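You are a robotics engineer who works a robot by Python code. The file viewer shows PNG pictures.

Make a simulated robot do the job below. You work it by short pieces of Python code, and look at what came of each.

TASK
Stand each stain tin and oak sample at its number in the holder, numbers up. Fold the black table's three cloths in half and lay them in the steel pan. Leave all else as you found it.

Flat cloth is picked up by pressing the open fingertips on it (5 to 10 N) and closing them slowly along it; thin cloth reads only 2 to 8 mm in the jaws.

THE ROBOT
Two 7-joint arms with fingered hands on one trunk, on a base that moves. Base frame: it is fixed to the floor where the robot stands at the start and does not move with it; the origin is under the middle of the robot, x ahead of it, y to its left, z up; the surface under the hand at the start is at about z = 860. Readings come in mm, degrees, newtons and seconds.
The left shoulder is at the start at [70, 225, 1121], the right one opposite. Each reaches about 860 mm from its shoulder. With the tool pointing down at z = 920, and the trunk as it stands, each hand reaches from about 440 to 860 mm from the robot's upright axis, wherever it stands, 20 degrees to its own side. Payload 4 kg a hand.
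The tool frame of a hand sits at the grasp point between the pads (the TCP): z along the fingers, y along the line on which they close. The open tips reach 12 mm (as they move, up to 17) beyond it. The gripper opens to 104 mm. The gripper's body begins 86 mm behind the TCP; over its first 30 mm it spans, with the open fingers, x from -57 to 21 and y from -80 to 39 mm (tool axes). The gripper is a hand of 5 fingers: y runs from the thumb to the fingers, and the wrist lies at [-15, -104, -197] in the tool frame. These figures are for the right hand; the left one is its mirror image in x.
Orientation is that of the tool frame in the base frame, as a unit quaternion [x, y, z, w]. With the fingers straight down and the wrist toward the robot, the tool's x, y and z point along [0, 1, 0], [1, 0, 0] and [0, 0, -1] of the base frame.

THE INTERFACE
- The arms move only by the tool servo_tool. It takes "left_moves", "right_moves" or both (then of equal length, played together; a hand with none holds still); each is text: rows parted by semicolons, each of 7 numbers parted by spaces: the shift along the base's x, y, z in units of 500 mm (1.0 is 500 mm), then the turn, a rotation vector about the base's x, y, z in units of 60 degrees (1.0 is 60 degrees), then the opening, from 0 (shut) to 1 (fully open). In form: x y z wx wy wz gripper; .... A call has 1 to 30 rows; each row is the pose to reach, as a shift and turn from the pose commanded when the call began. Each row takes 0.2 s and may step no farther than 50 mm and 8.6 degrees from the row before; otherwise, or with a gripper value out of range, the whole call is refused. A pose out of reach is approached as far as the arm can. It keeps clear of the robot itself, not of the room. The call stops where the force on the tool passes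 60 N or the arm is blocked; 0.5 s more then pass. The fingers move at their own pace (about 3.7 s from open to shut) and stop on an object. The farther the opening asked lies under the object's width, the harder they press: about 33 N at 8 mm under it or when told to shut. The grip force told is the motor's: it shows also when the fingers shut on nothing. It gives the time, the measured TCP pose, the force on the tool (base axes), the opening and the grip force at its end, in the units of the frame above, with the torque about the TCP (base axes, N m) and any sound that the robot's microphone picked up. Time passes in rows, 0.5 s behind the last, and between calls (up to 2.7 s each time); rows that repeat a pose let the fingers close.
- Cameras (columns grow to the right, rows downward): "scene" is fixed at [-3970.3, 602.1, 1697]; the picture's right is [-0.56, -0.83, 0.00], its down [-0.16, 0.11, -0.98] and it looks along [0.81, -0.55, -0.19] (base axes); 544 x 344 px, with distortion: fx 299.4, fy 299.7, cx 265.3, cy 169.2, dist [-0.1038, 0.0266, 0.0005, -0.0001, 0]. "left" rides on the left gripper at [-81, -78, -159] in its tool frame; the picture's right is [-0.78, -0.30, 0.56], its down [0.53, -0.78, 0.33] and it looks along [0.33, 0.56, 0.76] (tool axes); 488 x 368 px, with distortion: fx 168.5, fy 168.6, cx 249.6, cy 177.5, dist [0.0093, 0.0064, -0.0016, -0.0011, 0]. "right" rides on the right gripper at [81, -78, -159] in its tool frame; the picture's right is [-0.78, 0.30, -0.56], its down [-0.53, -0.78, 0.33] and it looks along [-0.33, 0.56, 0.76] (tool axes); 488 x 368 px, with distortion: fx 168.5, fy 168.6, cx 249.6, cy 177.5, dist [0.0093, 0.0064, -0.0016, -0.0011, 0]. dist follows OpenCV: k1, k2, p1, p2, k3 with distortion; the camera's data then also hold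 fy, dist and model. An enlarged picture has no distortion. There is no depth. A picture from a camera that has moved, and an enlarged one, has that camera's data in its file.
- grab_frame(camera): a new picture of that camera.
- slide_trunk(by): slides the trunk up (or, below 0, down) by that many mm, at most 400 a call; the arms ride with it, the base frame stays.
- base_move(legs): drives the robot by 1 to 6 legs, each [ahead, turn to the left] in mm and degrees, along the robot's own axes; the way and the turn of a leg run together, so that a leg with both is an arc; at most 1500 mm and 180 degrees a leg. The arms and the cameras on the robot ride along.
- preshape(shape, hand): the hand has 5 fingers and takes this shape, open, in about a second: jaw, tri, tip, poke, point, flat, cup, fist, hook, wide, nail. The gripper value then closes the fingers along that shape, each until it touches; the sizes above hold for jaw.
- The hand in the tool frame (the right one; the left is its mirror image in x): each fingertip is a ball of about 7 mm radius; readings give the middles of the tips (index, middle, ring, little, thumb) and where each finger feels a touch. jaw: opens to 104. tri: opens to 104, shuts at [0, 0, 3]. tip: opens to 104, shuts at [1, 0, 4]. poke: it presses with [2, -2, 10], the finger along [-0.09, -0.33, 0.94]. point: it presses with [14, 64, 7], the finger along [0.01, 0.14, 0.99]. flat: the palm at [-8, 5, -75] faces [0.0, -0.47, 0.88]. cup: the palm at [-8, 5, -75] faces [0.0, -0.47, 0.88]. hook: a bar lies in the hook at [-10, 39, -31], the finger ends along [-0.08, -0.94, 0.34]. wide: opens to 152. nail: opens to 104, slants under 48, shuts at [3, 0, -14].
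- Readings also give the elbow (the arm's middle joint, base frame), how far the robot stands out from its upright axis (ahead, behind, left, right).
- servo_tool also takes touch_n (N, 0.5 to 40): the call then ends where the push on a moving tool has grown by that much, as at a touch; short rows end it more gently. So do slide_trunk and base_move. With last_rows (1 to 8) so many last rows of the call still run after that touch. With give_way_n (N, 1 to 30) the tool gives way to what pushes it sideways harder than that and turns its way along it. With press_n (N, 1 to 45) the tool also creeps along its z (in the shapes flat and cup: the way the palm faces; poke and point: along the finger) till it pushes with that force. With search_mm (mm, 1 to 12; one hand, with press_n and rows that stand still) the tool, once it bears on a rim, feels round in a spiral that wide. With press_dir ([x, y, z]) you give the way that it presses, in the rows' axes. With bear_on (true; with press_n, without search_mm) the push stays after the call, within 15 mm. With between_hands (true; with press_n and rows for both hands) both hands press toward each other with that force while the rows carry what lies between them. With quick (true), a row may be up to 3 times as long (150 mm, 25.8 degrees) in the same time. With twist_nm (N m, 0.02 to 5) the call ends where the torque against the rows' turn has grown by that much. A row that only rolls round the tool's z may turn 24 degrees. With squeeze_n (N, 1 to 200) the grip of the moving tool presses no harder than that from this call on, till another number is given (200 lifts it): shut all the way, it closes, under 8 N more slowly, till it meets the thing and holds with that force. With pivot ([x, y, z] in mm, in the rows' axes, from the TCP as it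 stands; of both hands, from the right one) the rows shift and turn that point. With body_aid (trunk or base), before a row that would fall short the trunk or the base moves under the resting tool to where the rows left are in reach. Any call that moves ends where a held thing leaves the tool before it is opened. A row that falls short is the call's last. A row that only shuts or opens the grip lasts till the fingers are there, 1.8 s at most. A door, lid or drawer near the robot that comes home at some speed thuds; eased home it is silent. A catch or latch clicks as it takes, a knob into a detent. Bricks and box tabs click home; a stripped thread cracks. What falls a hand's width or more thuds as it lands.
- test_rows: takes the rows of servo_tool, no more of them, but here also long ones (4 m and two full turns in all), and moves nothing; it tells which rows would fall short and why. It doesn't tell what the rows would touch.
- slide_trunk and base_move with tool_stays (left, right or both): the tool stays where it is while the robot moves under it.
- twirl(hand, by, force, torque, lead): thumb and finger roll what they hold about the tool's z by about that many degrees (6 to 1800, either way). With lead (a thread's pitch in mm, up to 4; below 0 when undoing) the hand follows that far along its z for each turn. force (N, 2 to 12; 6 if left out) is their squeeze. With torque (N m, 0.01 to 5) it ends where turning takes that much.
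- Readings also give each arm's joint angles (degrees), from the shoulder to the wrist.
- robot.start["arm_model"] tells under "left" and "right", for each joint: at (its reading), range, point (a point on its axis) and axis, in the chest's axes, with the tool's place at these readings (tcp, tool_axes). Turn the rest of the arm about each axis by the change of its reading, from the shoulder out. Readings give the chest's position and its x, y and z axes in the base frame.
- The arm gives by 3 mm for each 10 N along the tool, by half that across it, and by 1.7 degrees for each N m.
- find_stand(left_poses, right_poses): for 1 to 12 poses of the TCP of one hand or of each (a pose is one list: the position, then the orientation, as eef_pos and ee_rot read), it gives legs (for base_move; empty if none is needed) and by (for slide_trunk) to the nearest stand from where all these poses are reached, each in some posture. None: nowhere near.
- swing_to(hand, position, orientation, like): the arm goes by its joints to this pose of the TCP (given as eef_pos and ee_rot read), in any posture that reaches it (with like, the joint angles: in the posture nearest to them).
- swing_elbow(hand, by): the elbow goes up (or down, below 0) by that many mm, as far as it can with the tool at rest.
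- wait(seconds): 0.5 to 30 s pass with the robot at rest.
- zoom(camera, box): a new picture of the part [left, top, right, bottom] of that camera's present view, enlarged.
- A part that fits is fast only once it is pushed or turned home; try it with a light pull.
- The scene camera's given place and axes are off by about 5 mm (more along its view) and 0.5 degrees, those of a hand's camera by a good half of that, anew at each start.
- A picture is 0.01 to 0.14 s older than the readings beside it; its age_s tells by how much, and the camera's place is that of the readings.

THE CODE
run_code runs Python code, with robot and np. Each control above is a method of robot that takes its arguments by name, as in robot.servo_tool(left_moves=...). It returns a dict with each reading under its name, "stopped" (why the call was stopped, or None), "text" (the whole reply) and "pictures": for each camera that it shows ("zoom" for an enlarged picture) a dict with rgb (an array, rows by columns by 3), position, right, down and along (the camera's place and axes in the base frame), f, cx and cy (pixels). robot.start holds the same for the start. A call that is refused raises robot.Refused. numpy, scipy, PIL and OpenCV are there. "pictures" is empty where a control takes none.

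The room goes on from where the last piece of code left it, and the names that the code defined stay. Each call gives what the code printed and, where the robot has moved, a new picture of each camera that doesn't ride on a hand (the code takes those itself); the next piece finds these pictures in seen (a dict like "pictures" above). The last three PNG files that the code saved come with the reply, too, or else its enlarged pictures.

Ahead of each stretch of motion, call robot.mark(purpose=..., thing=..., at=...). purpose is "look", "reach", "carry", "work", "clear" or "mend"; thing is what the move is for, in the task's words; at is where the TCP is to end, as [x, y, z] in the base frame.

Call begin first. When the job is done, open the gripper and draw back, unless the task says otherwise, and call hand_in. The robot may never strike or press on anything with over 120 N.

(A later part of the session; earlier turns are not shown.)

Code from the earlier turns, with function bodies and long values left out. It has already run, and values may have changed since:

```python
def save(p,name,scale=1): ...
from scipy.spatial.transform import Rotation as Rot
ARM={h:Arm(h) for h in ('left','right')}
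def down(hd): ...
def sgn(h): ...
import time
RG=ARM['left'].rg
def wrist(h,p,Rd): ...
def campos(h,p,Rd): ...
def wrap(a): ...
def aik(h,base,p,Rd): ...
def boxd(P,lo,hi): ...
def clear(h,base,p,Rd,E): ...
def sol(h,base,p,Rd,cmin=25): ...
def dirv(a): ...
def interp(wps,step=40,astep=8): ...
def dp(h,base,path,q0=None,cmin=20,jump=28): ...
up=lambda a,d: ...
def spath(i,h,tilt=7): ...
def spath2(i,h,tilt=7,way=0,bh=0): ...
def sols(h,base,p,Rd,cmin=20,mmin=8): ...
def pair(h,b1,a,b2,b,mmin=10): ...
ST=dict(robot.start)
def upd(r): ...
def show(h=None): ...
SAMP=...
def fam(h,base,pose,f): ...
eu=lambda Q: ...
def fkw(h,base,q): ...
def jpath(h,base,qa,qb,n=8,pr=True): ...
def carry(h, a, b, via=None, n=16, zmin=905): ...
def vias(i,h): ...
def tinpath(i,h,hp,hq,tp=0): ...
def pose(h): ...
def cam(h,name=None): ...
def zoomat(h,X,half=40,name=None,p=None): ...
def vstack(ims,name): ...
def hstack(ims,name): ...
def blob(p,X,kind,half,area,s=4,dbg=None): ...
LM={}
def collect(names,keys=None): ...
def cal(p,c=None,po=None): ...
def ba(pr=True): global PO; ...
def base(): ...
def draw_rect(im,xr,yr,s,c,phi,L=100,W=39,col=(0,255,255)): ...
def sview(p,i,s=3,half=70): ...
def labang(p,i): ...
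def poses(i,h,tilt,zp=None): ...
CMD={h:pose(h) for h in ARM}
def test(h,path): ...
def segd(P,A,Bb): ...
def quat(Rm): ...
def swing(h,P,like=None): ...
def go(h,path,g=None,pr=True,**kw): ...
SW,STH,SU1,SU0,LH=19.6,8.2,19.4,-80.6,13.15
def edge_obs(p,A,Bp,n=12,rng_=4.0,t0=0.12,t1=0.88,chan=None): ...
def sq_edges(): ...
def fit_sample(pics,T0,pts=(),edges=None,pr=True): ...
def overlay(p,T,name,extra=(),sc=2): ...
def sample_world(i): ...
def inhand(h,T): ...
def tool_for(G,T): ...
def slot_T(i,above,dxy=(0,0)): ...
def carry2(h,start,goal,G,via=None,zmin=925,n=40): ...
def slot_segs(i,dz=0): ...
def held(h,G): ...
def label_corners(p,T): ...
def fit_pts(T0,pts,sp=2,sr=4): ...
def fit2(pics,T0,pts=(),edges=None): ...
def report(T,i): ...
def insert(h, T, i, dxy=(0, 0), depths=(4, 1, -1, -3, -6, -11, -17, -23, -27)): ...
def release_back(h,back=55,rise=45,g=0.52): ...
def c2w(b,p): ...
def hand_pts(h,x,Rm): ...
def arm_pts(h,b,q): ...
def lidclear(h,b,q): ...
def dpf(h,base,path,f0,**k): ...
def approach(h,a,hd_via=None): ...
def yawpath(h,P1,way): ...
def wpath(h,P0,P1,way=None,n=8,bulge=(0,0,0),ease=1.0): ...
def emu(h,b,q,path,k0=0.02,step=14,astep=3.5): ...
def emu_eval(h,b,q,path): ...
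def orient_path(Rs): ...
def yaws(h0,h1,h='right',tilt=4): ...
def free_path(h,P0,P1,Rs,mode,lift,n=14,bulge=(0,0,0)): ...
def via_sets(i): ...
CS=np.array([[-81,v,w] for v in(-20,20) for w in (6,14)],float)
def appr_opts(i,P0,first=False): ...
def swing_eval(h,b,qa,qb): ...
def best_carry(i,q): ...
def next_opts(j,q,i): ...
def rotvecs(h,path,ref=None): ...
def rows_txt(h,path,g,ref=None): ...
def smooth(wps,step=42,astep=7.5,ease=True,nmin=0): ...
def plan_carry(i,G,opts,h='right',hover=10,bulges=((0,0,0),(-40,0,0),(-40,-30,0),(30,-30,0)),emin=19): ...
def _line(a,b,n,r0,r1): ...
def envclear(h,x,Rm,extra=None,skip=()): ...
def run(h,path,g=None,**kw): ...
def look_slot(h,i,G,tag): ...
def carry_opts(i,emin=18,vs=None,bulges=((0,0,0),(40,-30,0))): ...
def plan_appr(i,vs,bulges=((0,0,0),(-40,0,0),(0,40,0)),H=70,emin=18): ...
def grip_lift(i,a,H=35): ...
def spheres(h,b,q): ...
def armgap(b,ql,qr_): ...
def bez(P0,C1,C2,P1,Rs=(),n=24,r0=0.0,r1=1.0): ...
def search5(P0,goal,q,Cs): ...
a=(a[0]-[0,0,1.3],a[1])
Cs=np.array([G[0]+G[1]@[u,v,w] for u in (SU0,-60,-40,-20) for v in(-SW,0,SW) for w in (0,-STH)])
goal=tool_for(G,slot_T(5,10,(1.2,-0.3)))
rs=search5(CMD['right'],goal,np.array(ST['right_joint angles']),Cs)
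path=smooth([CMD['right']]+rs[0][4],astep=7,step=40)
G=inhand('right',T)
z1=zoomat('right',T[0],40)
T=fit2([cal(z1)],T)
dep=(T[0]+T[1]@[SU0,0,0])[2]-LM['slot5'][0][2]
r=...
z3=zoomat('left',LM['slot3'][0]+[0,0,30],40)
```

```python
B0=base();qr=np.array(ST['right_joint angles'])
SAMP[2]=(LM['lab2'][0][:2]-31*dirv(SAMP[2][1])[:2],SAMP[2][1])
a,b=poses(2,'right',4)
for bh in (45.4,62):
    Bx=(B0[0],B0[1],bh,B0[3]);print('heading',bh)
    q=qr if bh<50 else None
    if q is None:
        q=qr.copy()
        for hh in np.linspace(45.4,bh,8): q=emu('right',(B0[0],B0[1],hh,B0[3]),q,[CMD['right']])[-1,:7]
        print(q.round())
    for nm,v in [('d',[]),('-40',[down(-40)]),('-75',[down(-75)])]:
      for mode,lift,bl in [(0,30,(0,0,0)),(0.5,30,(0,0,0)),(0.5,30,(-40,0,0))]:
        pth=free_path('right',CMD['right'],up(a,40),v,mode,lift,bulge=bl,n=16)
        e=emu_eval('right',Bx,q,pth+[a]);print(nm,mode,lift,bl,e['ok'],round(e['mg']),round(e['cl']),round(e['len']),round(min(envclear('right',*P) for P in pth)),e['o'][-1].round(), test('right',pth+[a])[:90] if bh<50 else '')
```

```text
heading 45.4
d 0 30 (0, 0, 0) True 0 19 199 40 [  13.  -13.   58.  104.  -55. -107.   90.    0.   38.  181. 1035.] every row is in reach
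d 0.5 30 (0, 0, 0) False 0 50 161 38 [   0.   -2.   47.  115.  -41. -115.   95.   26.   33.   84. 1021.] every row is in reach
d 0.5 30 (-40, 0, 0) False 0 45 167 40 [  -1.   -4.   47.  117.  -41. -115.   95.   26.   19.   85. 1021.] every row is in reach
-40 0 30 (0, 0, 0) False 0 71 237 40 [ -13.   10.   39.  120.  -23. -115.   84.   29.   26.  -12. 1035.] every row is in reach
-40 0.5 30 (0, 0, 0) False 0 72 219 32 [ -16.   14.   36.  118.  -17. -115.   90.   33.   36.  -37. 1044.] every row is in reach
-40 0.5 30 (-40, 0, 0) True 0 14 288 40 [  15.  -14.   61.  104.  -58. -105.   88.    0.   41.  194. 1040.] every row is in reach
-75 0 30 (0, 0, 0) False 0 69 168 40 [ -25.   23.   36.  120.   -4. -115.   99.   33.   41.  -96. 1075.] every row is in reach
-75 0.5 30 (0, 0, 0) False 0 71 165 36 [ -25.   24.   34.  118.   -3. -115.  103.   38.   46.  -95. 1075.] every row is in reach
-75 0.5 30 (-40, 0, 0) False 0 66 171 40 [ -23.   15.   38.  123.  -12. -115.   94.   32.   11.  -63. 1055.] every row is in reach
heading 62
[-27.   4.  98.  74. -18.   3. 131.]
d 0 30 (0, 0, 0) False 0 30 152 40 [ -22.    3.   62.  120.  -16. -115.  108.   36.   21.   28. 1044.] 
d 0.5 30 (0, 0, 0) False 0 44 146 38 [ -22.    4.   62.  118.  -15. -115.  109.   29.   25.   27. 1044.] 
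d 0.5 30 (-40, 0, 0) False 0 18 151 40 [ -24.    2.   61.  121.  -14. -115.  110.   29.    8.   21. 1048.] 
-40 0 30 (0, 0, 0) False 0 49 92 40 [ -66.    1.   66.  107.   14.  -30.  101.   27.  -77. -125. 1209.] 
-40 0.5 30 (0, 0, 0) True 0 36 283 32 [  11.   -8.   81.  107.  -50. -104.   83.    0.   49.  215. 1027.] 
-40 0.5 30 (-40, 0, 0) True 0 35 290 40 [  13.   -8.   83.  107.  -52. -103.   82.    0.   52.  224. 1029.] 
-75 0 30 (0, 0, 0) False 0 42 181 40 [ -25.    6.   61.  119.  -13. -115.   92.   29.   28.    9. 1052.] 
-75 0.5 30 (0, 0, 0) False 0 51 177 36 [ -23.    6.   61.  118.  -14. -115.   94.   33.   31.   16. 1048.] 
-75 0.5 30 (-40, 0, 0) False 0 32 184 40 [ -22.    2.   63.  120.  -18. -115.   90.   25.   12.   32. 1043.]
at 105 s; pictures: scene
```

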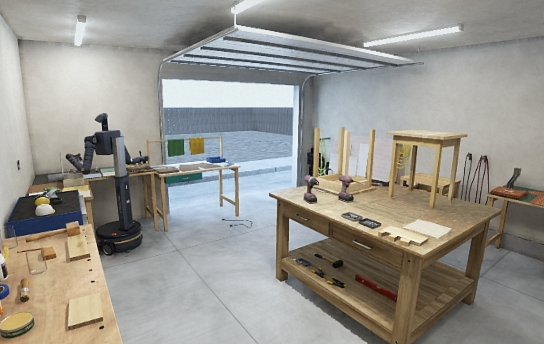

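```python
ap=free_path('right',CMD['right'],up(a,40),[],0,30,n=16)
opts=[]
for C1 in [(330,10,940),(380,0,940)]:
  for C2 in [(420,-100,1020),(470,-108,1050),(400,-108,1000)]:
    for r1 in (0.8,0.9,1.0):
        pth=bez(up(a,25),C1,C2,up(b,52),r1=r1,n=16);ec=min(envclear('right',*P,extra=CS) for P in pth[1:])
        e=emu_eval('right',B0,np.array([13,-13,58,104,-55,-107,90.]),[up(a,25)]+pth+[b])
        print(C1,C2,r1,round(ec),e['ok'],round(e['mg']),round(e['cl']),e['q'].round(),test('right',ap[1::2]+[a,up(a,25)]+pth+[b])[:100])
```

```text
(330, 10, 940) (420, -100, 1020) 0.8 12 False 0 -15 [ -8.  -6.  58.  95. -90. -23. 172.] right hand would fall short: row 27 (row 27: joint 7 at its end (1 is at the shoulder); short by 41.
(330, 10, 940) (420, -100, 1020) 0.9 18 False 0 -14 [ -7.  -7.  60.  95. -91. -21. 172.] right hand would fall short: row 27 (row 27: joint 7 at its end (1 is at the shoulder); short by 41.
(330, 10, 940) (420, -100, 1020) 1.0 18 False 0 -10 [ -5.  -8.  63.  95. -94. -19. 172.] right hand would fall short: row 27 (row 27: joint 7 at its end (1 is at the shoulder); short by 41.
(330, 10, 940) (470, -108, 1050) 0.8 18 False 0 -12 [ -6.  -7.  61.  95. -92. -21. 172.] right hand would fall short: row 27 (row 27: joint 7 at its end (1 is at the shoulder); short by 41.
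(330, 10, 940) (470, -108, 1050) 0.9 18 False 0 -10 [ -4.  -9.  63.  95. -94. -19. 172.] right hand would fall short: row 27 (row 27: joint 7 at its end (1 is at the shoulder); short by 41.
(330, 10, 940) (470, -108, 1050) 1.0 18 False 0 -7 [ -3.  -9.  65.  95. -95. -17. 172.] right hand would fall short: row 27 (row 27: joint 7 at its end (1 is at the shoulder); short by 41.
(330, 10, 940) (400, -108, 1000) 0.8 7 False 0 -16 [-17. -10.  52. 105. -82. -29. 172.] right hand would fall short: row 23, 24, 27 (row 23: joint 7 at its end (1 is at the shoulder); shor
(330, 10, 940) (400, -108, 1000) 0.9 11 False 0 -14 [ -7.  -7.  61.  95. -91. -21. 172.] right hand would fall short: row 27 (row 27: joint 7 at its end (1 is at the shoulder); short by 41.
(330, 10, 940) (400, -108, 1000) 1.0 15 False 0 -11 [ -5.  -8.  62.  95. -93. -19. 172.] right hand would fall short: row 27 (row 27: joint 7 at its end (1 is at the shoulder); short by 41.
(380, 0, 940) (420, -100, 1020) 0.8 8 False 0 -6 [ -7.  -7.  60.  95. -91. -22. 172.] right hand would fall short: row 27 (row 27: joint 7 at its end (1 is at the shoulder); short by 41.
(380, 0, 940) (420, -100, 1020) 0.9 15 False 0 -3 [ -5.  -8.  62.  95. -93. -19. 172.] every row is in reach
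(380, 0, 940) (420, -100, 1020) 1.0 18 False 0 1 [ -4.  -9.  64.  95. -95. -17. 172.] every row is in reach
(380, 0, 940) (470, -108, 1050) 0.8 14 False 0 -3 [ -5.  -8.  63.  95. -93. -19. 172.] right hand would fall short: row 27 (row 27: joint 7 at its end (1 is at the shoulder); short by 41.
(380, 0, 940) (470, -108, 1050) 0.9 18 False 0 1 [ -3.  -9.  65.  95. -95. -17. 172.] every row is in reach
(380, 0, 940) (470, -108, 1050) 1.0 18 False 0 5 [ -5.  -8.  63.  95. -94. -19. 172.] every row is in reach
(380, 0, 940) (400, -108, 1000) 0.8 4 False 0 -7 [-15. -11.  55. 104. -83. -27. 172.] right hand would fall short: row 23, 24, 27 (row 23: joint 7 at its end (1 is at the shoulder); shor
(380, 0, 940) (400, -108, 1000) 0.9 8 False 0 -4 [ -5.  -8.  62.  95. -93. -20. 172.] right hand would fall short: row 27 (row 27: joint 7 at its end (1 is at the shoulder); short by 41.
(380, 0, 940) (400, -108, 1000) 1.0 14 False 0 0 [ -4.  -9.  64.  95. -95. -18. 172.] every row is in reach
at 105 s; pictures: scene
```

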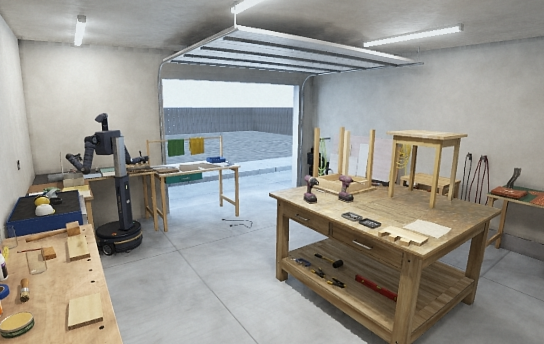

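```python
def search2(P0,goal,qs,Cs,top_=8):
    rs=[];hd=wrap(SAMP[2][1]-90)
    for nm,v in [('d',[]),('-90',yaws(hd,-90)[1:]),('-65',yaws(hd,-65)[1:]),('-40',yaws(hd,-40)[1:])]:
      for C1 in [(380,0,950),(440,30,1000),(480,0,1060)]:
        for C2 in [(430,-100,1030),(480,-108,1080),(540,-108,1120)]:
            pth=bez(P0,C1,C2,up(goal,14),Rs=v,n=18);ec=min(envclear('right',*P,extra=Cs) for P in pth[1:])
            if ec<16: continue
            es=[emu_eval('right',B0,q,[P0]+pth+[goal,up(goal,-38)]) for q in qs]
            if all(e['ok'] for e in es):
                e=es[0];mg=min(np.minimum(e['o'][-12:,:7]-RG[:,0],RG[:,1]-e['o'][-12:,:7]).min() for e in es)
                rs.append((min(e['cl'],25)*.5+min(mg,15)*2+e['mg']-e['len']*.05,(nm,C1,C2),ec,e,pth+[goal],mg))
    rs.sort(key=lambda r:-r[0])
    for r in rs[:top_]: print(r[1],'env',round(r[2]),'mg',round(r[3]['mg']),round(r[5]),'cl',round(r[3]['cl']),round(r[3]['len']),r[3]['q'].round())
    return rs
rs=search2(up(a,25),up(b,38),[np.array([13,-13,58,104,-55,-107,90.])],CS)
for r in rs[:4]: print(test('right',ap[1::2]+[a,up(a,25)]+r[4]+[b]))
```

```text
('-90', (380, 0, 950), (540, -108, 1120)) env 18 mg 9 9 cl 9 185 [ 16. -13.  89.  89. -37.  10. 107.]
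('-90', (440, 30, 1000), (480, -108, 1080)) env 18 mg 9 9 cl 10 194 [ 17. -13.  90.  89. -39.  10. 109.]
('-90', (480, 0, 1060), (540, -108, 1120)) env 18 mg 9 9 cl 10 193 [ 14. -13.  86.  89. -19.   9.  92.]
('d', (440, 30, 1000), (480, -108, 1080)) env 17 mg 9 9 cl 11 211 [ 26. -12. 101.  89. -69.  18. 131.]
('-65', (380, 0, 950), (540, -108, 1120)) env 18 mg 9 9 cl 10 200 [ 12. -12.  84.  89.  -8.   9.  82.]
('-90', (380, 0, 950), (480, -108, 1080)) env 18 mg 9 9 cl 8 195 [ 18. -13.  92.  89. -45.  11. 114.]
('-65', (440, 30, 1000), (540, -108, 1120)) env 18 mg 9 9 cl 10 206 [ 11. -12.  83.  89.  -2.   8.  77.]
('-90', (440, 30, 1000), (430, -100, 1030)) env 18 mg 9 9 cl 9 207 [ 19. -13.  93.  89. -50.  12. 118.]
every row is in reach
every row is in reach
every row is in reach
every row is in reach
at 105 s; pictures: scene
```

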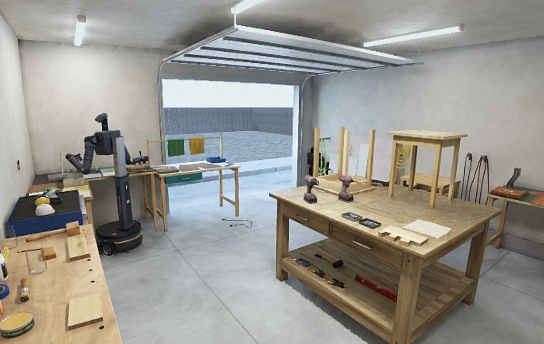

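```python
a[0][2]=872.6
path=smooth([CMD['right']]+ap+[up(a,22)],astep=7.5,step=42)+[up(a,10),up(a,3),a];t=test('right',path);print(len(path),t)
robot.mark(purpose='reach',thing='oak sample 2',at=[float(x) for x in a[0]])
r=run('right',path,0.5);print(ST['right_fingertips'],Rot.from_matrix(pose('right')[1]@a[1].T).as_rotvec()*57.3)
z=cal(zoomat('right',LM['lab2'][0],45));T=fit2([z],sample_world(2));print(inhand('right',T)[0]);overlay(z,T,'a.png')
```

```text
17 every row is in reach
right pos [295.5, 14.7, 873.2] F [-0.7, -0.4, -0.1] gap 51.3 gf 0.0 q [5.8, -7.2, 48.4, 103.8, -46.6, -114.6, 96.6] elb [32.0, 135.0, 1025.0]
t 108.7 base [-190.4, 192.1, 45.4] chest [-190.9, 192.3, 1351.3] stopped None
["right joints allow a turn about the tool's z of: [140.0, -160.0]"]
[[9.1, 33.7, 4.2], [-8.9, 34.1, 3.7], [-24.7, -7.1, -55.5], [-36.9, -7.9, -62.2], [0.4, -33.4, 4.3]] [-0.3 -0.2  0. ]
fit d [-0.88, 0.3, -0.74] [0.56, -0.11, -0.2] rms 0.11
[-0.4 -0.1  3.7]
at 109 s; pictures: scene, a.png
```

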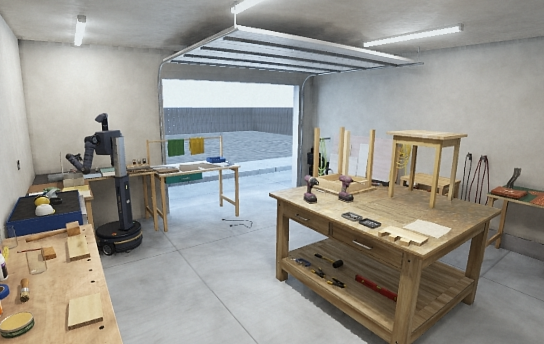

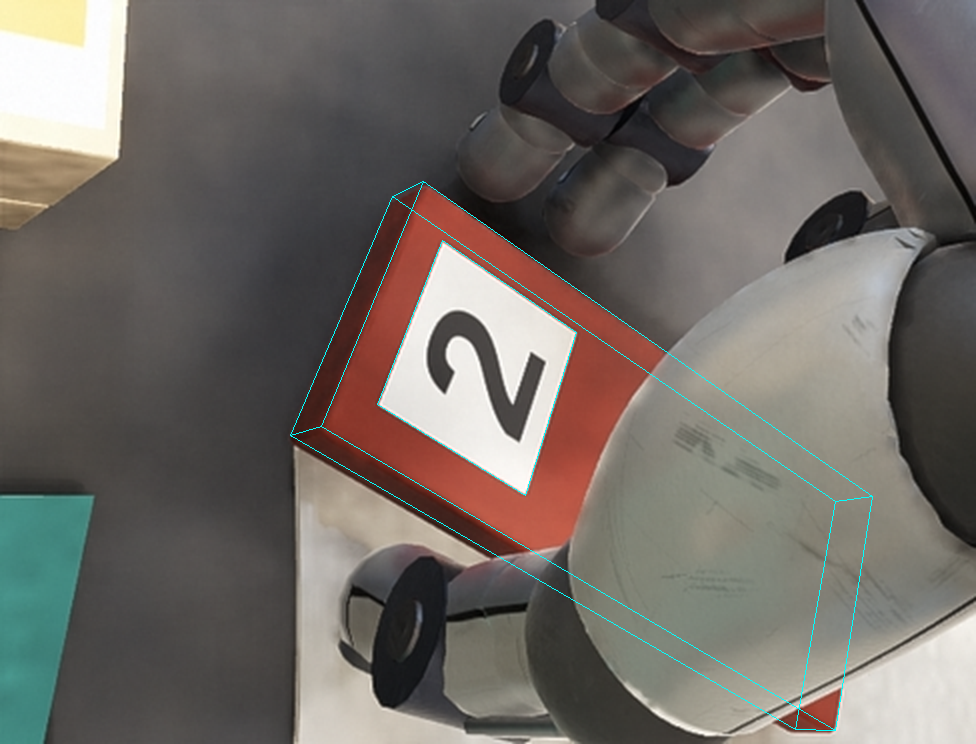

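```python
G=grip_lift(2,a,28)
Cs=np.array([G[0]+G[1]@[u,v,w] for u in (SU0,-60,-40,-20) for v in(-SW,0,SW) for w in (0,-STH)])
goal=tool_for(G,slot_T(2,10,(1.2,-0.3)))
qn=np.array(ST['right_joint angles'])
rs=search2(CMD['right'],goal,[qn],Cs,5)
if not rs: rs=search2(CMD['right'],goal,[np.array([13,-13,58,104,-55,-107,90.])],Cs,5)
for r_ in rs[:3]:
    path=smooth([CMD['right']]+r_[4],astep=7,step=40);print(len(path),test('right',path+[up(goal,-36)]),[round(envclear('right',*P,extra=Cs)) for P in path])
```

```text
right pos [295.5, 14.7, 873.2] F [-0.4, -0.4, -0.2] gap 29.4 gf 14.0 q [5.8, -7.2, 48.4, 103.8, -46.5, -114.6, 96.5] elb [32.0, 135.0, 1025.0]
t 110.2 base [-190.4, 192.0, 45.4] chest [-190.8, 192.7, 1351.3] stopped None
['right_touch: [[7.9, 18.5, 4.8], [-8.3, 17.9, 4.7], -, -, [0.4, -22.4, 3.4]]', "right joints allow a turn about the tool's z of: [140.0, -160.0]"]
Traceback (most recent call last):
  File "code85", line 3, in <module>
    Cs=np.array([G[0]+G[1]@[u,v,w] for u in (SU0,-60,-40,-20) for v in(-SW,0,SW) for w in (0,-STH)])
                 ~^^^
TypeError: 'NoneType' object is not subscriptable
at 110 s; pictures: scene
```

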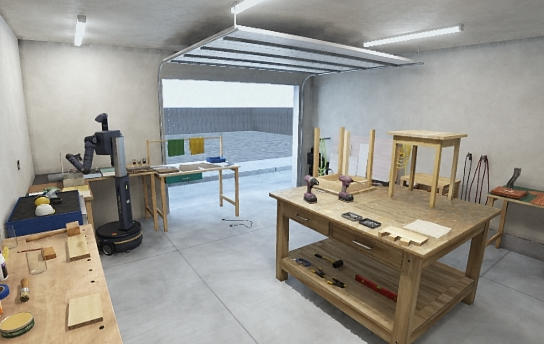

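```python
print(ST['right_fingertips'])
z=cal(zoomat('right',LM['lab2'][0],45));T=fit2([z],sample_world(2));print(inhand('right',T)[0]);overlay(z,T,'a.png')
save(zoomat('left',LM['lab2'][0],16),'l.png',2)
```

```text
[[8.4, 22.7, 3.8], [-7.5, 22.3, 4.8], [-23.9, -6.9, -62.6], [-35.9, -6.4, -67.8], [0.0, -27.2, 3.2]]
fit d [-0.33, 2.34, -0.85] [0.47, -0.13, -0.08] rms 0.18
[-0.8 -2.1  3.8]
at 110 s; pictures: a.png, l.png
```

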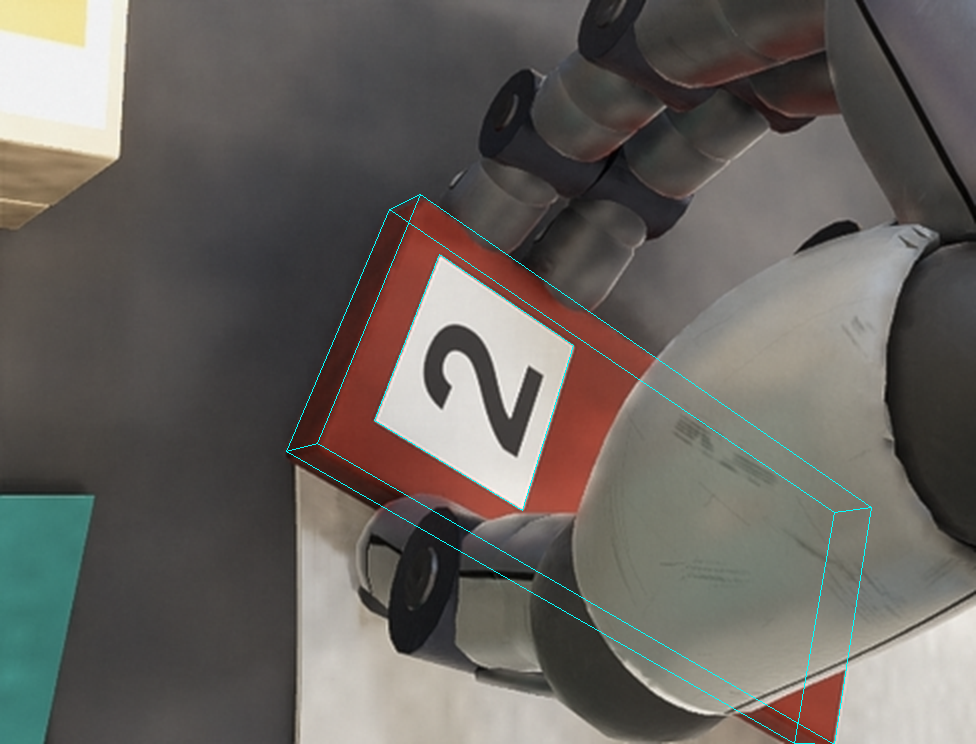

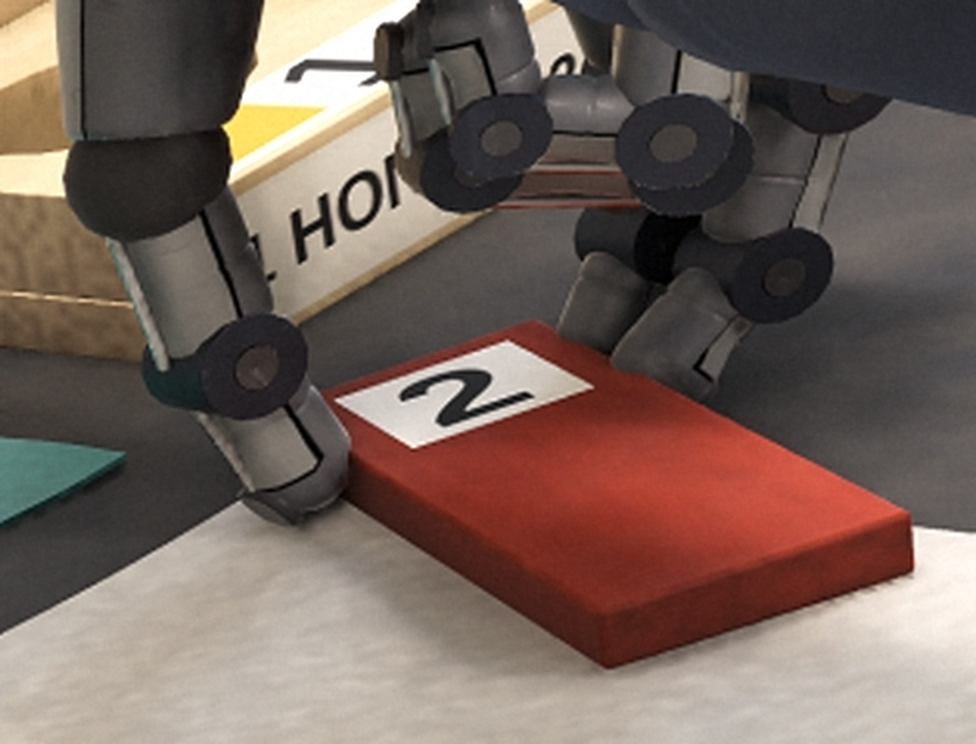

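```python
G=inhand('right',T)
go('right',[up(a,8),up(a,20),up(a,28)])
T0=held('right',G);z=cal(zoomat('right',T0[0]-20*T0[1][:,0],50));T=fit2([z],T0);overlay(z,T,'a.png');G=inhand('right',T);print(G[0])
Cs=np.array([G[0]+G[1]@[u,v,w] for u in (SU0,-60,-40,-20) for v in(-SW,0,SW) for w in (0,-STH)])
goal=tool_for(G,slot_T(2,10,(1.2,-0.3)))
qn=np.array(ST['right_joint angles'])
rs=search2(CMD['right'],goal,[qn],Cs,5)
if not rs: rs=search2(CMD['right'],goal,[np.array([13,-13,58,104,-55,-107,90.])],Cs,5)
for r_ in rs[:3]:
    path=smooth([CMD['right']]+r_[4],astep=7,step=40);print(len(path),test('right',path+[up(goal,-36)]),[round(envclear('right',*P,extra=Cs)) for P in path])
```

```text
right pos [295.6, 14.8, 901.5] F [0.8, -0.2, -1.2] gap 29.2 gf 14.2 q [9.8, -9.3, 51.6, 108.1, -52.9, -115.1, 89.5] elb [39.0, 158.0, 1030.0]
t 111.2 base [-190.4, 192.1, 45.4] chest [-190.8, 192.8, 1351.0] stopped None
['right_touch: [[7.6, 18.7, 4.4], [-8.5, 18.0, 5.3], -, -, [-0.3, -21.7, 4.3]]', "right joints allow a turn about the tool's z of: [140.0, -20.0]"]
fit d [-0.17, 0.01, -0.12] [-0.48, -1.03, -0.02] rms 0.07
[-0.9 -2.1  4. ]
('-90', (440, 30, 1000), (480, -108, 1080)) env 21 mg 8 8 cl 7 195 [ 17. -13.  90.  91. -42.   9. 111.]
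('-90', (380, 0, 950), (540, -108, 1120)) env 18 mg 8 8 cl 5 184 [ 17. -13.  90.  91. -40.   9. 109.]
('-90', (480, 0, 1060), (540, -108, 1120)) env 17 mg 8 8 cl 7 193 [ 14. -13.  87.  91. -21.   8.  93.]
('-90', (380, 0, 950), (480, -108, 1080)) env 21 mg 8 8 cl 5 194 [ 18. -13.  92.  91. -49.  10. 117.]
('-90', (480, 0, 1060), (480, -108, 1080)) env 21 mg 8 8 cl 6 195 [ 15. -13.  88.  91. -27.   8.  98.]
18 right hand would fall short: row 19 (row 19: joint 7 at its end (1 is at the shoulder); short by 32.0 mm and 0.0 degrees; another posture of the arm reaches the last pose; with body_aid the robot looks for a place from which the rows are in reach) [38, 33, 42, 58, 60, 47, 41, 41, 43, 42, 37, 30, 23, 20, 24, 28, 21, 9]
18 right hand would fall short: row 19 (row 19: joint 7 at its end (1 is at the shoulder); short by 32.0 mm and 0.0 degrees; another posture of the arm reaches the last pose; with body_aid the robot looks for a place from which the rows are in reach) [33, 34, 31, 43, 55, 58, 44, 41, 40, 39, 32, 22, 18, 20, 25, 29, 21, 9]
18 right hand would fall short: row 17, 19 (row 17: the arm would meet the robot's body; short by 7.0 mm and 2.0 degrees; another posture of the arm reaches the last pose; with body_aid the robot looks for a place from which the rows are in reach) [43, 41, 63, 58, 45, 47, 56, 57, 53, 44, 32, 20, 16, 19, 25, 29, 21, 9]
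at 111 s; pictures: scene, a.png
```

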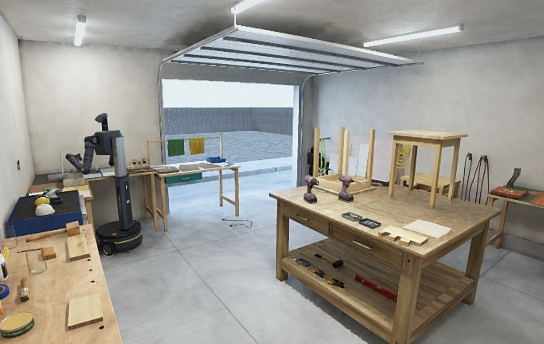

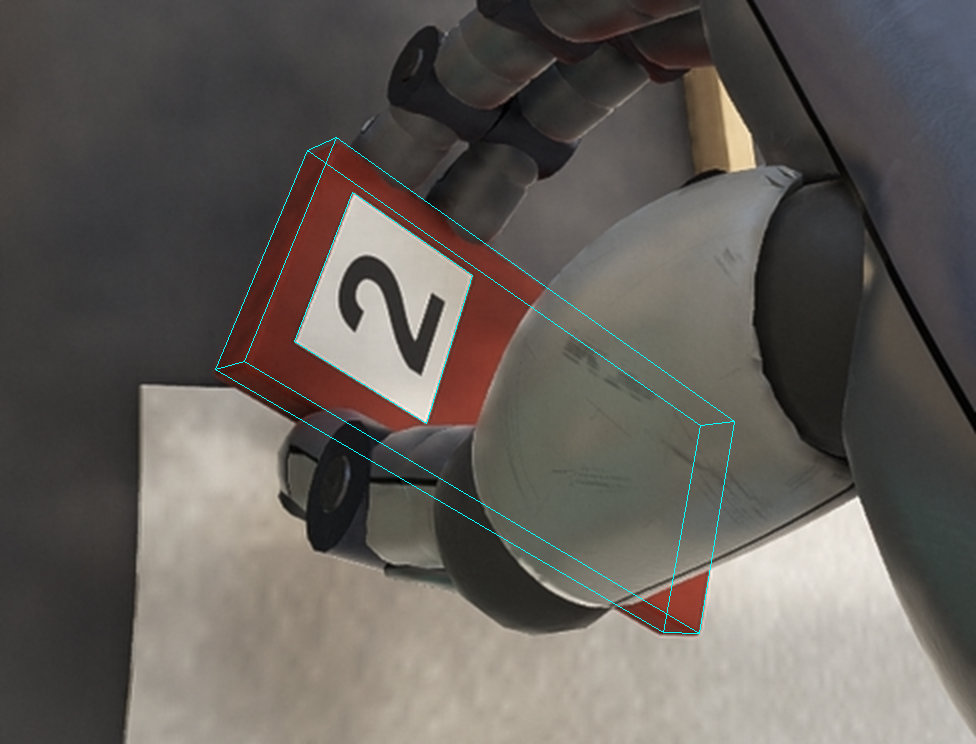

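```python
t0=time.time();okl=[];hd=wrap(SAMP[2][1]-90)
ins=[up(goal,-d) for d in (8,16,26,37)]
for nm,v in [('d',[]),('-90',yaws(hd,-90)[1:]),('-65',yaws(hd,-65)[1:]),('-40',yaws(hd,-40)[1:]),('-10',yaws(hd,-10)[1:])]:
  for C1 in [(380,0,950),(440,30,1000),(400,-60,990)]:
    for C2 in [(430,-100,1030),(480,-108,1080),(540,-108,1120),(460,-170,1090)]:
        pth=bez(CMD['right'],C1,C2,up(goal,14),Rs=v,n=18);ec=min(envclear('right',*P,extra=Cs) for P in pth[1:])
        if ec<16: continue
        path=smooth([CMD['right']]+pth+[goal],astep=7.5,step=42)
        if len(path)>26: continue
        t=test('right',path+ins);e=emu_eval('right',B0,qn,path+ins)
        if t.startswith('every'): okl.append((nm,C1,C2,path))
        print(nm,C1,C2,len(path),round(ec),e['q'].round(),t[24:100] if not t.startswith('every') else 'OK')
print(time.time()-t0)
```

```text
d (380, 0, 950) (430, -100, 1030) 14 21 [ -4. -10.  65.  95. -93. -18. 172.] ort: row 15, 16, 17, 18 (row 15: joint 7 at its end (1 is at the shoulder); 
d (380, 0, 950) (480, -108, 1080) 14 19 [ 11. -16.  82.  98. -73.  -1. 146.] ort: row 15, 16, 17, 18 (row 15: joint 7 at its end (1 is at the shoulder); 
d (380, 0, 950) (460, -170, 1090) 14 21 [ 23. -13.  98.  91. -66.  14. 130.] ort: row 15, 16, 17, 18 (row 15: joint 7 at its end (1 is at the shoulder); 
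d (440, 30, 1000) (430, -100, 1030) 14 21 [  1. -12.  71.  97. -94. -12. 172.] ort: row 15, 16, 17, 18 (row 15: joint 7 at its end (1 is at the shoulder); 
d (440, 30, 1000) (460, -170, 1090) 14 21 [ 22. -13.  96.  91. -62.  13. 127.] ort: row 15, 16, 17, 18 (row 15: joint 7 at its end (1 is at the shoulder); 
d (400, -60, 990) (430, -100, 1030) 14 21 [  12.  -15.   84.   98. -104.    1.  172.] ort: row 15, 16, 17, 18 (row 15: joint 7 at its end (1 is at the shoulder); 
d (400, -60, 990) (480, -108, 1080) 14 21 [ 23. -13.  98.  91. -66.  14. 130.] ort: row 15, 16, 17, 18 (row 15: joint 7 at its end (1 is at the shoulder); 
d (400, -60, 990) (460, -170, 1090) 14 19 [ 20. -13.  94.  91. -57.  12. 123.] ort: row 15, 16, 17, 18 (row 15: joint 7 at its end (1 is at the shoulder); 
-90 (380, 0, 950) (430, -100, 1030) 17 21 [ 23. -13.  97.  91. -65.  14. 129.] ort: row 18, 19, 20, 21 (row 18: joint 7 at its end (1 is at the shoulder); 
-90 (380, 0, 950) (480, -108, 1080) 17 21 [ 19. -13.  93.  91. -53.  11. 120.] ort: row 18, 19, 20, 21 (row 18: joint 7 at its end (1 is at the shoulder); 
-90 (380, 0, 950) (540, -108, 1120) 17 18 [ 17. -13.  90.  91. -41.   9. 111.] ort: row 18, 19, 20, 21 (row 18: joint 7 at its end (1 is at the shoulder); 
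-90 (380, 0, 950) (460, -170, 1090) 17 20 [ 16. -13.  89.  91. -36.   8. 106.] ort: row 18, 19, 20, 21 (row 18: joint 7 at its end (1 is at the shoulder); 
-90 (440, 30, 1000) (430, -100, 1030) 17 21 [ 21. -13.  95.  91. -60.  12. 126.] ort: row 18, 19, 20, 21 (row 18: joint 7 at its end (1 is at the shoulder); 
-90 (440, 30, 1000) (480, -108, 1080) 17 21 [ 17. -13.  91.  91. -45.  10. 114.] ort: row 18, 19, 20, 21 (row 18: joint 7 at its end (1 is at the shoulder); 
-90 (440, 30, 1000) (460, -170, 1090) 17 20 [ 15. -13.  88.  91. -29.   8. 100.] ort: row 17, 18, 19, 20, 21 (row 17: the arm would meet the robot's body; sh
-90 (400, -60, 990) (430, -100, 1030) 17 21 [ 18. -13.  92.  91. -48.  10. 116.] ort: row 18, 19, 20, 21 (row 18: joint 7 at its end (1 is at the shoulder); 
-90 (400, -60, 990) (480, -108, 1080) 17 21 [ 16. -13.  89.  91. -35.   8. 106.] ort: row 18, 19, 20, 21 (row 18: joint 7 at its end (1 is at the shoulder); 
-90 (400, -60, 990) (540, -108, 1120) 17 21 [ 15. -13.  87.  91. -27.   8.  98.] ort: row 16, 18, 19, 20, 21 (row 16: the arm would meet the robot's body; sh
-90 (400, -60, 990) (460, -170, 1090) 17 18 [ 14. -13.  86.  91. -20.   7.  92.] ort: row 16, 18, 19, 20, 21 (row 16: the arm would meet the robot's body; sh
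-65 (380, 0, 950) (430, -100, 1030) 20 21 [ 15. -13.  88.  91. -32.   8. 103.] ort: row 21, 22, 23, 24 (row 21: joint 7 at its end (1 is at the shoulder); 
-65 (380, 0, 950) (480, -108, 1080) 20 21 [ 14. -13.  86.  91. -19.   7.  91.] ort: row 21, 22, 23, 24 (row 21: joint 7 at its end (1 is at the shoulder); 
-65 (380, 0, 950) (540, -108, 1120) 20 21 [ 13. -13.  85.  91. -10.   7.  83.] ort: row 21, 22, 23, 24 (row 21: joint 7 at its end (1 is at the shoulder); 
-65 (380, 0, 950) (460, -170, 1090) 20 17 [ 12. -13.  84.  91.  -4.   7.  78.] ort: row 19, 21, 22, 23, 24 (row 19: the arm would meet the robot's body; sh
-65 (440, 30, 1000) (430, -100, 1030) 20 21 [ 14. -13.  87.  91. -24.   8.  96.] ort: row 21, 22, 23, 24 (row 21: joint 7 at its end (1 is at the shoulder); 
-65 (440, 30, 1000) (480, -108, 1080) 20 21 [ 13. -13.  85.  91. -12.   7.  85.] ort: row 21, 22, 23, 24 (row 21: joint 7 at its end (1 is at the shoulder); 
-65 (440, 30, 1000) (540, -108, 1120) 20 21 [ 12. -13.  84.  91.  -5.   7.  78.] ort: row 19, 21, 22, 23, 24 (row 19: the arm would meet the robot's body; sh
-65 (440, 30, 1000) (460, -170, 1090) 20 17 [ 11. -13.  83.  91.   3.   7.  72.] ort: row 19, 21, 22, 23, 24 (row 19: the arm would meet the robot's body; sh
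-65 (400, -60, 990) (430, -100, 1030) 20 21 [ 13. -13.  85.  91. -13.   7.  86.] ort: row 21, 22, 23, 24 (row 21: joint 7 at its end (1 is at the shoulder); 
-65 (400, -60, 990) (480, -108, 1080) 20 21 [ 12. -13.  84.  91.  -3.   7.  77.] ort: row 19, 21, 22, 23, 24 (row 19: the arm would meet the robot's body; sh
-65 (400, -60, 990) (540, -108, 1120) 20 21 [ 11. -13.  83.  91.   2.   7.  72.] ort: row 19, 21, 22, 23, 24 (row 19: the arm would meet the robot's body; sh
-40 (380, 0, 950) (430, -100, 1030) 25 21 [ 11. -13.  83.  91.   1.   7.  73.] ort: row 26, 27, 28, 29 (row 26: joint 7 at its end (1 is at the shoulder); 
-40 (380, 0, 950) (480, -108, 1080) 25 21 [ 10. -13.  82.  91.  13.   7.  62.] ort: row 26, 27, 28, 29 (row 26: joint 7 at its end (1 is at the shoulder); 
-40 (380, 0, 950) (540, -108, 1120) 25 21 [  9. -13.  81.  91.  20.   7.  56.] ort: row 24, 26, 27, 28, 29 (row 24: the arm would meet the robot's body; sh
-40 (440, 30, 1000) (430, -100, 1030) 25 21 [ 10. -13.  82.  91.  11.   7.  64.] ort: row 26, 27, 28, 29 (row 26: joint 7 at its end (1 is at the shoulder); 
-40 (440, 30, 1000) (480, -108, 1080) 25 21 [  9. -13.  80.  91.  22.   8.  54.] ort: row 24, 26, 27, 28, 29 (row 24: the arm would meet the robot's body; sh
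-40 (440, 30, 1000) (540, -108, 1120) 25 21 [  8. -13.  80.  91.  27.   8.  50.] ort: row 26, 27, 28, 29 (row 26: joint 7 at its end (1 is at the shoulder); 
-40 (400, -60, 990) (430, -100, 1030) 25 21 [  9. -13.  81.  91.  20.   7.  56.] ort: row 24, 26, 27, 28, 29 (row 24: the arm would meet the robot's body; sh
-40 (400, -60, 990) (480, -108, 1080) 25 21 [  8. -13.  79.  91.  29.   8.  48.] ort: row 23, 26, 27, 28, 29 (row 23: the arm would meet the robot's body; sh
-40 (400, -60, 990) (540, -108, 1120) 25 18 [  8. -13.  79.  91.  32.   8.  45.] ort: row 26, 27, 28, 29 (row 26: joint 7 at its end (1 is at the shoulder); 
15.32089900970459
at 111 s; pictures: scene
```

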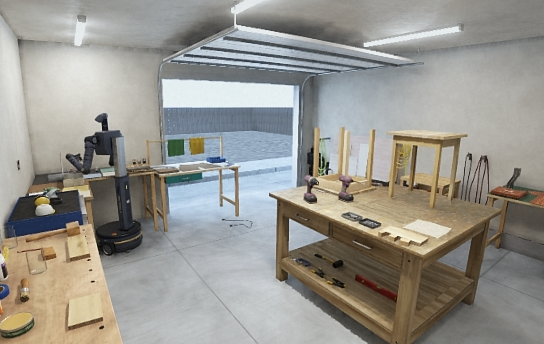

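```python
for dz in (0,50,80):
    Bx=(B0[0],B0[1],B0[2],B0[3]+dz);P0=up(CMD['right'],dz)
    for nm,v in [('d',[]),('-90',yaws(hd,-90)[1:])]:
        pth=bez(P0,(370,0,950+dz*.7),(440,-108,1050),up(goal,14),Rs=v,n=18)
        e=emu_eval('right',Bx,qn,pth+[goal]+ins);print(dz,nm,e['ok'],round(e['mg']),round(e['cl']),e['o'][-4].round(),e['q'].round(),round(min(envclear('right',*P,extra=Cs) for P in pth)))
```

```text
0 d False 0 6 [  -5.  -10.   63.  104.  -66.  -22.  153.    4.  -26.   91. 1024.] [  1. -12.  70.  97. -93. -13. 172.] 21
0 -90 True 8 6 [  15.  -14.   87.   97.  -58.    3.  128.    1.   34.  189. 1038.] [ 20. -13.  95.  91. -58.  12. 124.] 21
50 d False 0 6 [  -8.   -9.   59.  100.  -68.  -27.  157.    3.  -31.   78. 1074.] [ -9.  -6.  58.  91. -96. -24. 172.] 21
50 -90 True 9 12 [  27.  -11.  105.   86.  -68.   22.  127.    0.   91.  217. 1108.] [ 29.  -8. 111.  79. -66.  28. 121.] 21
80 d False 0 6 [ -10.   -8.   55.   99.  -63.  -32.  153.    2.  -35.   66. 1105.] [ -7.  -8.  60.  91. -89. -23. 172.] 21
80 -90 False 9 10 [  -4.  -11.   64.  100.  -53.  -24.  133.    3.  -27.  105. 1104.] [ 26. -14. 103.  92. -78.  14. 134.] 21
at 111 s; pictures: none, as the robot has not moved
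```

```python
for bh in (45.4,55,62,70):
  for dz in (0,40):
    Bx=(B0[0],B0[1],bh,B0[3]+dz);q=qn.copy();P0=up(CMD['right'],dz)
    for hh in np.linspace(45.4,bh,8): q=emu('right',(B0[0],B0[1],hh,Bx[3]),q,[P0])[-1,:7]
    for nm,v in [('d',[]),('-90',yaws(hd,-90)[1:])]:
        pth=bez(P0,(390,0,960+dz*.7),(450,-108,1060),up(goal,14),Rs=v,n=18)
        e=emu_eval('right',Bx,q,pth+[goal]+ins);print(bh,dz,q.round(),nm,e['ok'],round(e['mg']),round(e['cl']),e['o'][-4].round(),e['q'].round())
```

```text
45.4 0 [  18.  -15.   62.  108.  -62. -106.   83.] d False 7 7 [  -2.  -11.   66.  104.  -64.  -19.  148.    4.  -20.  108. 1024.] [ 32. -13. 107.  97. -93.  20. 150.]
45.4 0 [  18.  -15.   62.  108.  -62. -106.   83.] -90 True 9 6 [  14.  -14.   86.   97.  -45.    3.  117.    0.   31.  185. 1037.] [ 17. -13.  91.  91. -46.  10. 115.]
45.4 40 [  18.  -15.   62.  108.  -62. -106.   83.] d False 0 5 [  -6.  -10.   62.  102.  -63.  -25.  149.    3.  -27.   91. 1064.] [ -4.  -9.  65.  93. -99. -18. 172.]
45.4 40 [  18.  -15.   62.  108.  -62. -106.   83.] -90 True 9 9 [  21.  -12.   96.   88.  -55.   14.  121.    0.   62.  202. 1085.] [ 23. -10. 102.  82. -54.  21. 116.]
55 0 [  16.  -10.   74.  111.  -58. -106.   80.] d True 11 17 [   8.  -11.   93.   97.  -39.    0.  118.    0.   28.  183. 1027.] [ 12.  -9.  98.  91. -40.   7. 116.]
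55 0 [  16.  -10.   74.  111.  -58. -106.   80.] -90 True 11 17 [   8.  -11.   93.   97.   -8.    0.   87.    0.   27.  183. 1026.] [  8. -10.  94.  91.  -8.   6.  87.]
55 40 [  16.  -10.   74.  111.  -58. -106.   80.] d True 11 16 [  14.   -8.  102.   88.  -49.   11.  123.    0.   55.  201. 1071.] [ 17.  -6. 107.  81. -49.  18. 119.]
55 40 [  16.  -10.   74.  111.  -58. -106.   80.] -90 True 11 15 [   9.   -9.   95.   88.  -14.    8.   93.    0.   36.  181. 1066.] [  9.  -8.  97.  81. -14.  13.  92.]
62 0 [ 22.  -8.  89. 112. -60. -99.  73.] d True 14 25 [   5.   -8.  100.   96.   -6.   -1.   89.    0.   28.  184. 1023.] [  5.  -7. 101.  90.  -6.   5.  89.]
62 0 [ 22.  -8.  89. 112. -60. -99.  73.] -90 True 15 29 [   5.   -8.  100.   96.   15.   -1.   69.    0.   28.  185. 1023.] [ 3. -8. 99. 90. 15.  5. 70.]
62 40 [ 22.  -8.  89. 112. -60. -99.  73.] d True 13 22 [   5.   -7.  101.   87.  -11.    7.   94.    0.   36.  183. 1062.] [  6.  -5. 102.  80. -11.  13.  93.]
62 40 [ 22.  -8.  89. 112. -60. -99.  73.] -90 True 14 27 [   3.   -7.   99.   87.   11.    7.   74.    0.   29.  173. 1062.] [ 2. -6. 97. 80. 11. 13. 75.]
70 0 [ 25.  -2. 104. 111. -61. -94.  68.] d True 17 36 [   1.   -6.  108.   93.    7.   -1.   81.    0.   29.  186. 1021.] [  0.  -6. 107.  87.   7.   5.  81.]
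70 0 [ 25.  -2. 104. 111. -61. -94.  68.] -90 True 17 37 [   1.   -6.  108.   93.   23.   -1.   64.    0.   30.  187. 1021.] [ -1.  -6. 106.  87.  24.   5.  66.]
70 40 [ 25.  -2. 104. 111. -61. -94.  68.] d True 17 35 [   0.   -5.  107.   85.    4.    7.   85.    0.   34.  180. 1061.] [ -1.  -4. 107.  77.   4.  12.  85.]
70 40 [ 25.  -2. 104. 111. -61. -94.  68.] -90 True 17 37 [  -2.   -6.  105.   85.   21.    7.   70.    0.   28.  172. 1061.] [ -3.  -4. 103.  77.  21.  13.  71.]
at 111 s; pictures: none, as the robot has not moved
```

```python
r=upd(robot.base_move(legs=[[0,18]],tool_stays='right'));show();print([l for l in r['text'].split('\n') if not l.startswith(('left_','right_'))])
for h in ARM: CMD[h]=pose(h)
B0=base();qn=np.array(ST['right_joint angles'])
T0=held('right',G);z=cal(zoomat('right',T0[0]-20*T0[1][:,0],50));T=fit2([z],T0);G=inhand('right',T);print(G[0])
goal=tool_for(G,slot_T(2,10,(1.2,-0.3)));ins=[up(goal,-d) for d in (8,16,26,37)];okl=[]
for nm,v in [('d',[]),('-90',yaws(hd,-90)[1:])]:
  for C1 in [(380,0,950),(400,-60,990)]:
    for C2 in [(430,-108,1030),(470,-108,1080)]:
        pth=bez(CMD['right'],C1,C2,up(goal,14),Rs=v,n=18);ec=min(envclear('right',*P,extra=Cs) for P in pth[1:])
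        path=smooth([CMD['right']]+pth+[goal],astep=7,step=42)
        t=test('right',path+ins);e=emu_eval('right',B0,qn,path+ins)
        if t.startswith('every') and ec>19: okl.append((nm,C1,C2,path))
        print(nm,C1,C2,len(path),round(ec),e['q'].round(),t[24:100] if not t.startswith('every') else 'OK')
```

```text
left pos [-117.7, 555.7, 1077.5] F [-1.1, 2.1, 1.0] gap 53.7 gf 0.1 q [-7.9, 24.6, 1.3, 128.4, -95.4, 72.5, 144.2] elb [-493.0, 398.0, 1051.0]
right pos [296.4, 17.9, 901.0] F [1.3, 0.0, -2.5] gap 29.2 gf 13.5 q [2.7, -4.6, 74.6, 112.0, -43.4, -114.9, 85.8] elb [45.0, 177.0, 1021.0]
t 114.7 base [-191.0, 191.2, 63.7] chest [-190.8, 192.6, 1351.0] stopped None
['time: 114.7', 'trunk travel left (down, up): [-846.0, 94.0]', 'robot x, y, heading: [-191.0, 191.2, 63.7]', 'stands out: [420.0, 270.0, 430.0, 550.0]', 'chest position: [-190.8, 192.6, 1351.0]', 'chest axes: [[0.4472, 0.8944, -0.0001], [-0.8944, 0.4472, 0.0001], [0.0001, 0.0, 1.0]]']
fit d [-0.08, 0.03, 0.19] [-0.03, -0.05, -0.02] rms 0.04
[-1.  -2.1  3.8]
d (380, 0, 950) (430, -108, 1030) 15 21 [  6.  -7. 104.  89. -27.   5. 109.] OK
d (380, 0, 950) (470, -108, 1080) 15 21 [  6.  -7. 104.  89. -24.   5. 107.] OK
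d (400, -60, 990) (430, -108, 1030) 15 21 [  5.  -7. 103.  89. -14.   5.  98.] OK
d (400, -60, 990) (470, -108, 1080) 15 21 [  5.  -7. 102.  89. -12.   5.  96.] OK
-90 (380, 0, 950) (430, -108, 1030) 18 21 [  4.  -7. 101.  89.   1.   5.  83.] OK
-90 (380, 0, 950) (470, -108, 1080) 18 21 [  4.  -7. 101.  89.   3.   5.  82.] OK
-90 (400, -60, 990) (430, -108, 1030) 18 21 [  3.  -7. 101.  89.   9.   5.  76.] OK
-90 (400, -60, 990) (470, -108, 1080) 18 21 [  3.  -7. 101.  89.   9.   5.  76.] OK
at 115 s; pictures: scene, 333_zoom.png
```

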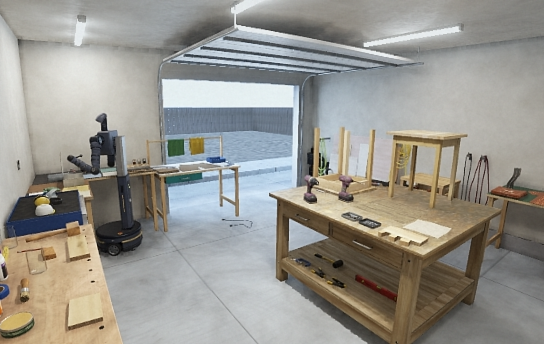

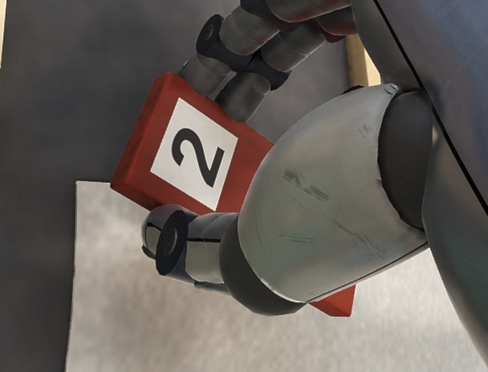

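```python
path=okl[2][3];print([round(envclear('right',*P,extra=Cs)) for P in path])
r=run('right',path)
T,z1,z2,z3=look_slot('right',2,G,'s2')
```

```text
[33, 35, 43, 47, 46, 40, 36, 38, 39, 39, 34, 29, 26, 21, 9]
right pos [470.0, -110.1, 992.8] F [-1.5, -2.1, 0.1] gap 29.2 gf 13.9 q [1.8, -8.3, 98.5, 96.9, -54.0, -3.4, 140.6] elb [20.0, 174.0, 1022.0]
t 118.9 base [-191.0, 191.2, 63.7] chest [-190.9, 192.6, 1351.3] stopped None
['right_touch: [[8.0, 17.5, 3.9], [-7.7, 17.7, 4.6], -, -, [-0.2, -22.2, 4.1]]', "right joints allow a turn about the tool's z of: [200.0, -300.0]"]
fit d [0.29, 0.04, 0.59] [-0.12, 0.78, -0.16] rms 0.07
bottom-slot [0.93, -0.49, 11.23] rot [-0.2  0.7 -0.2]
at 119 s; pictures: scene, a.png, b.png, c.png
```

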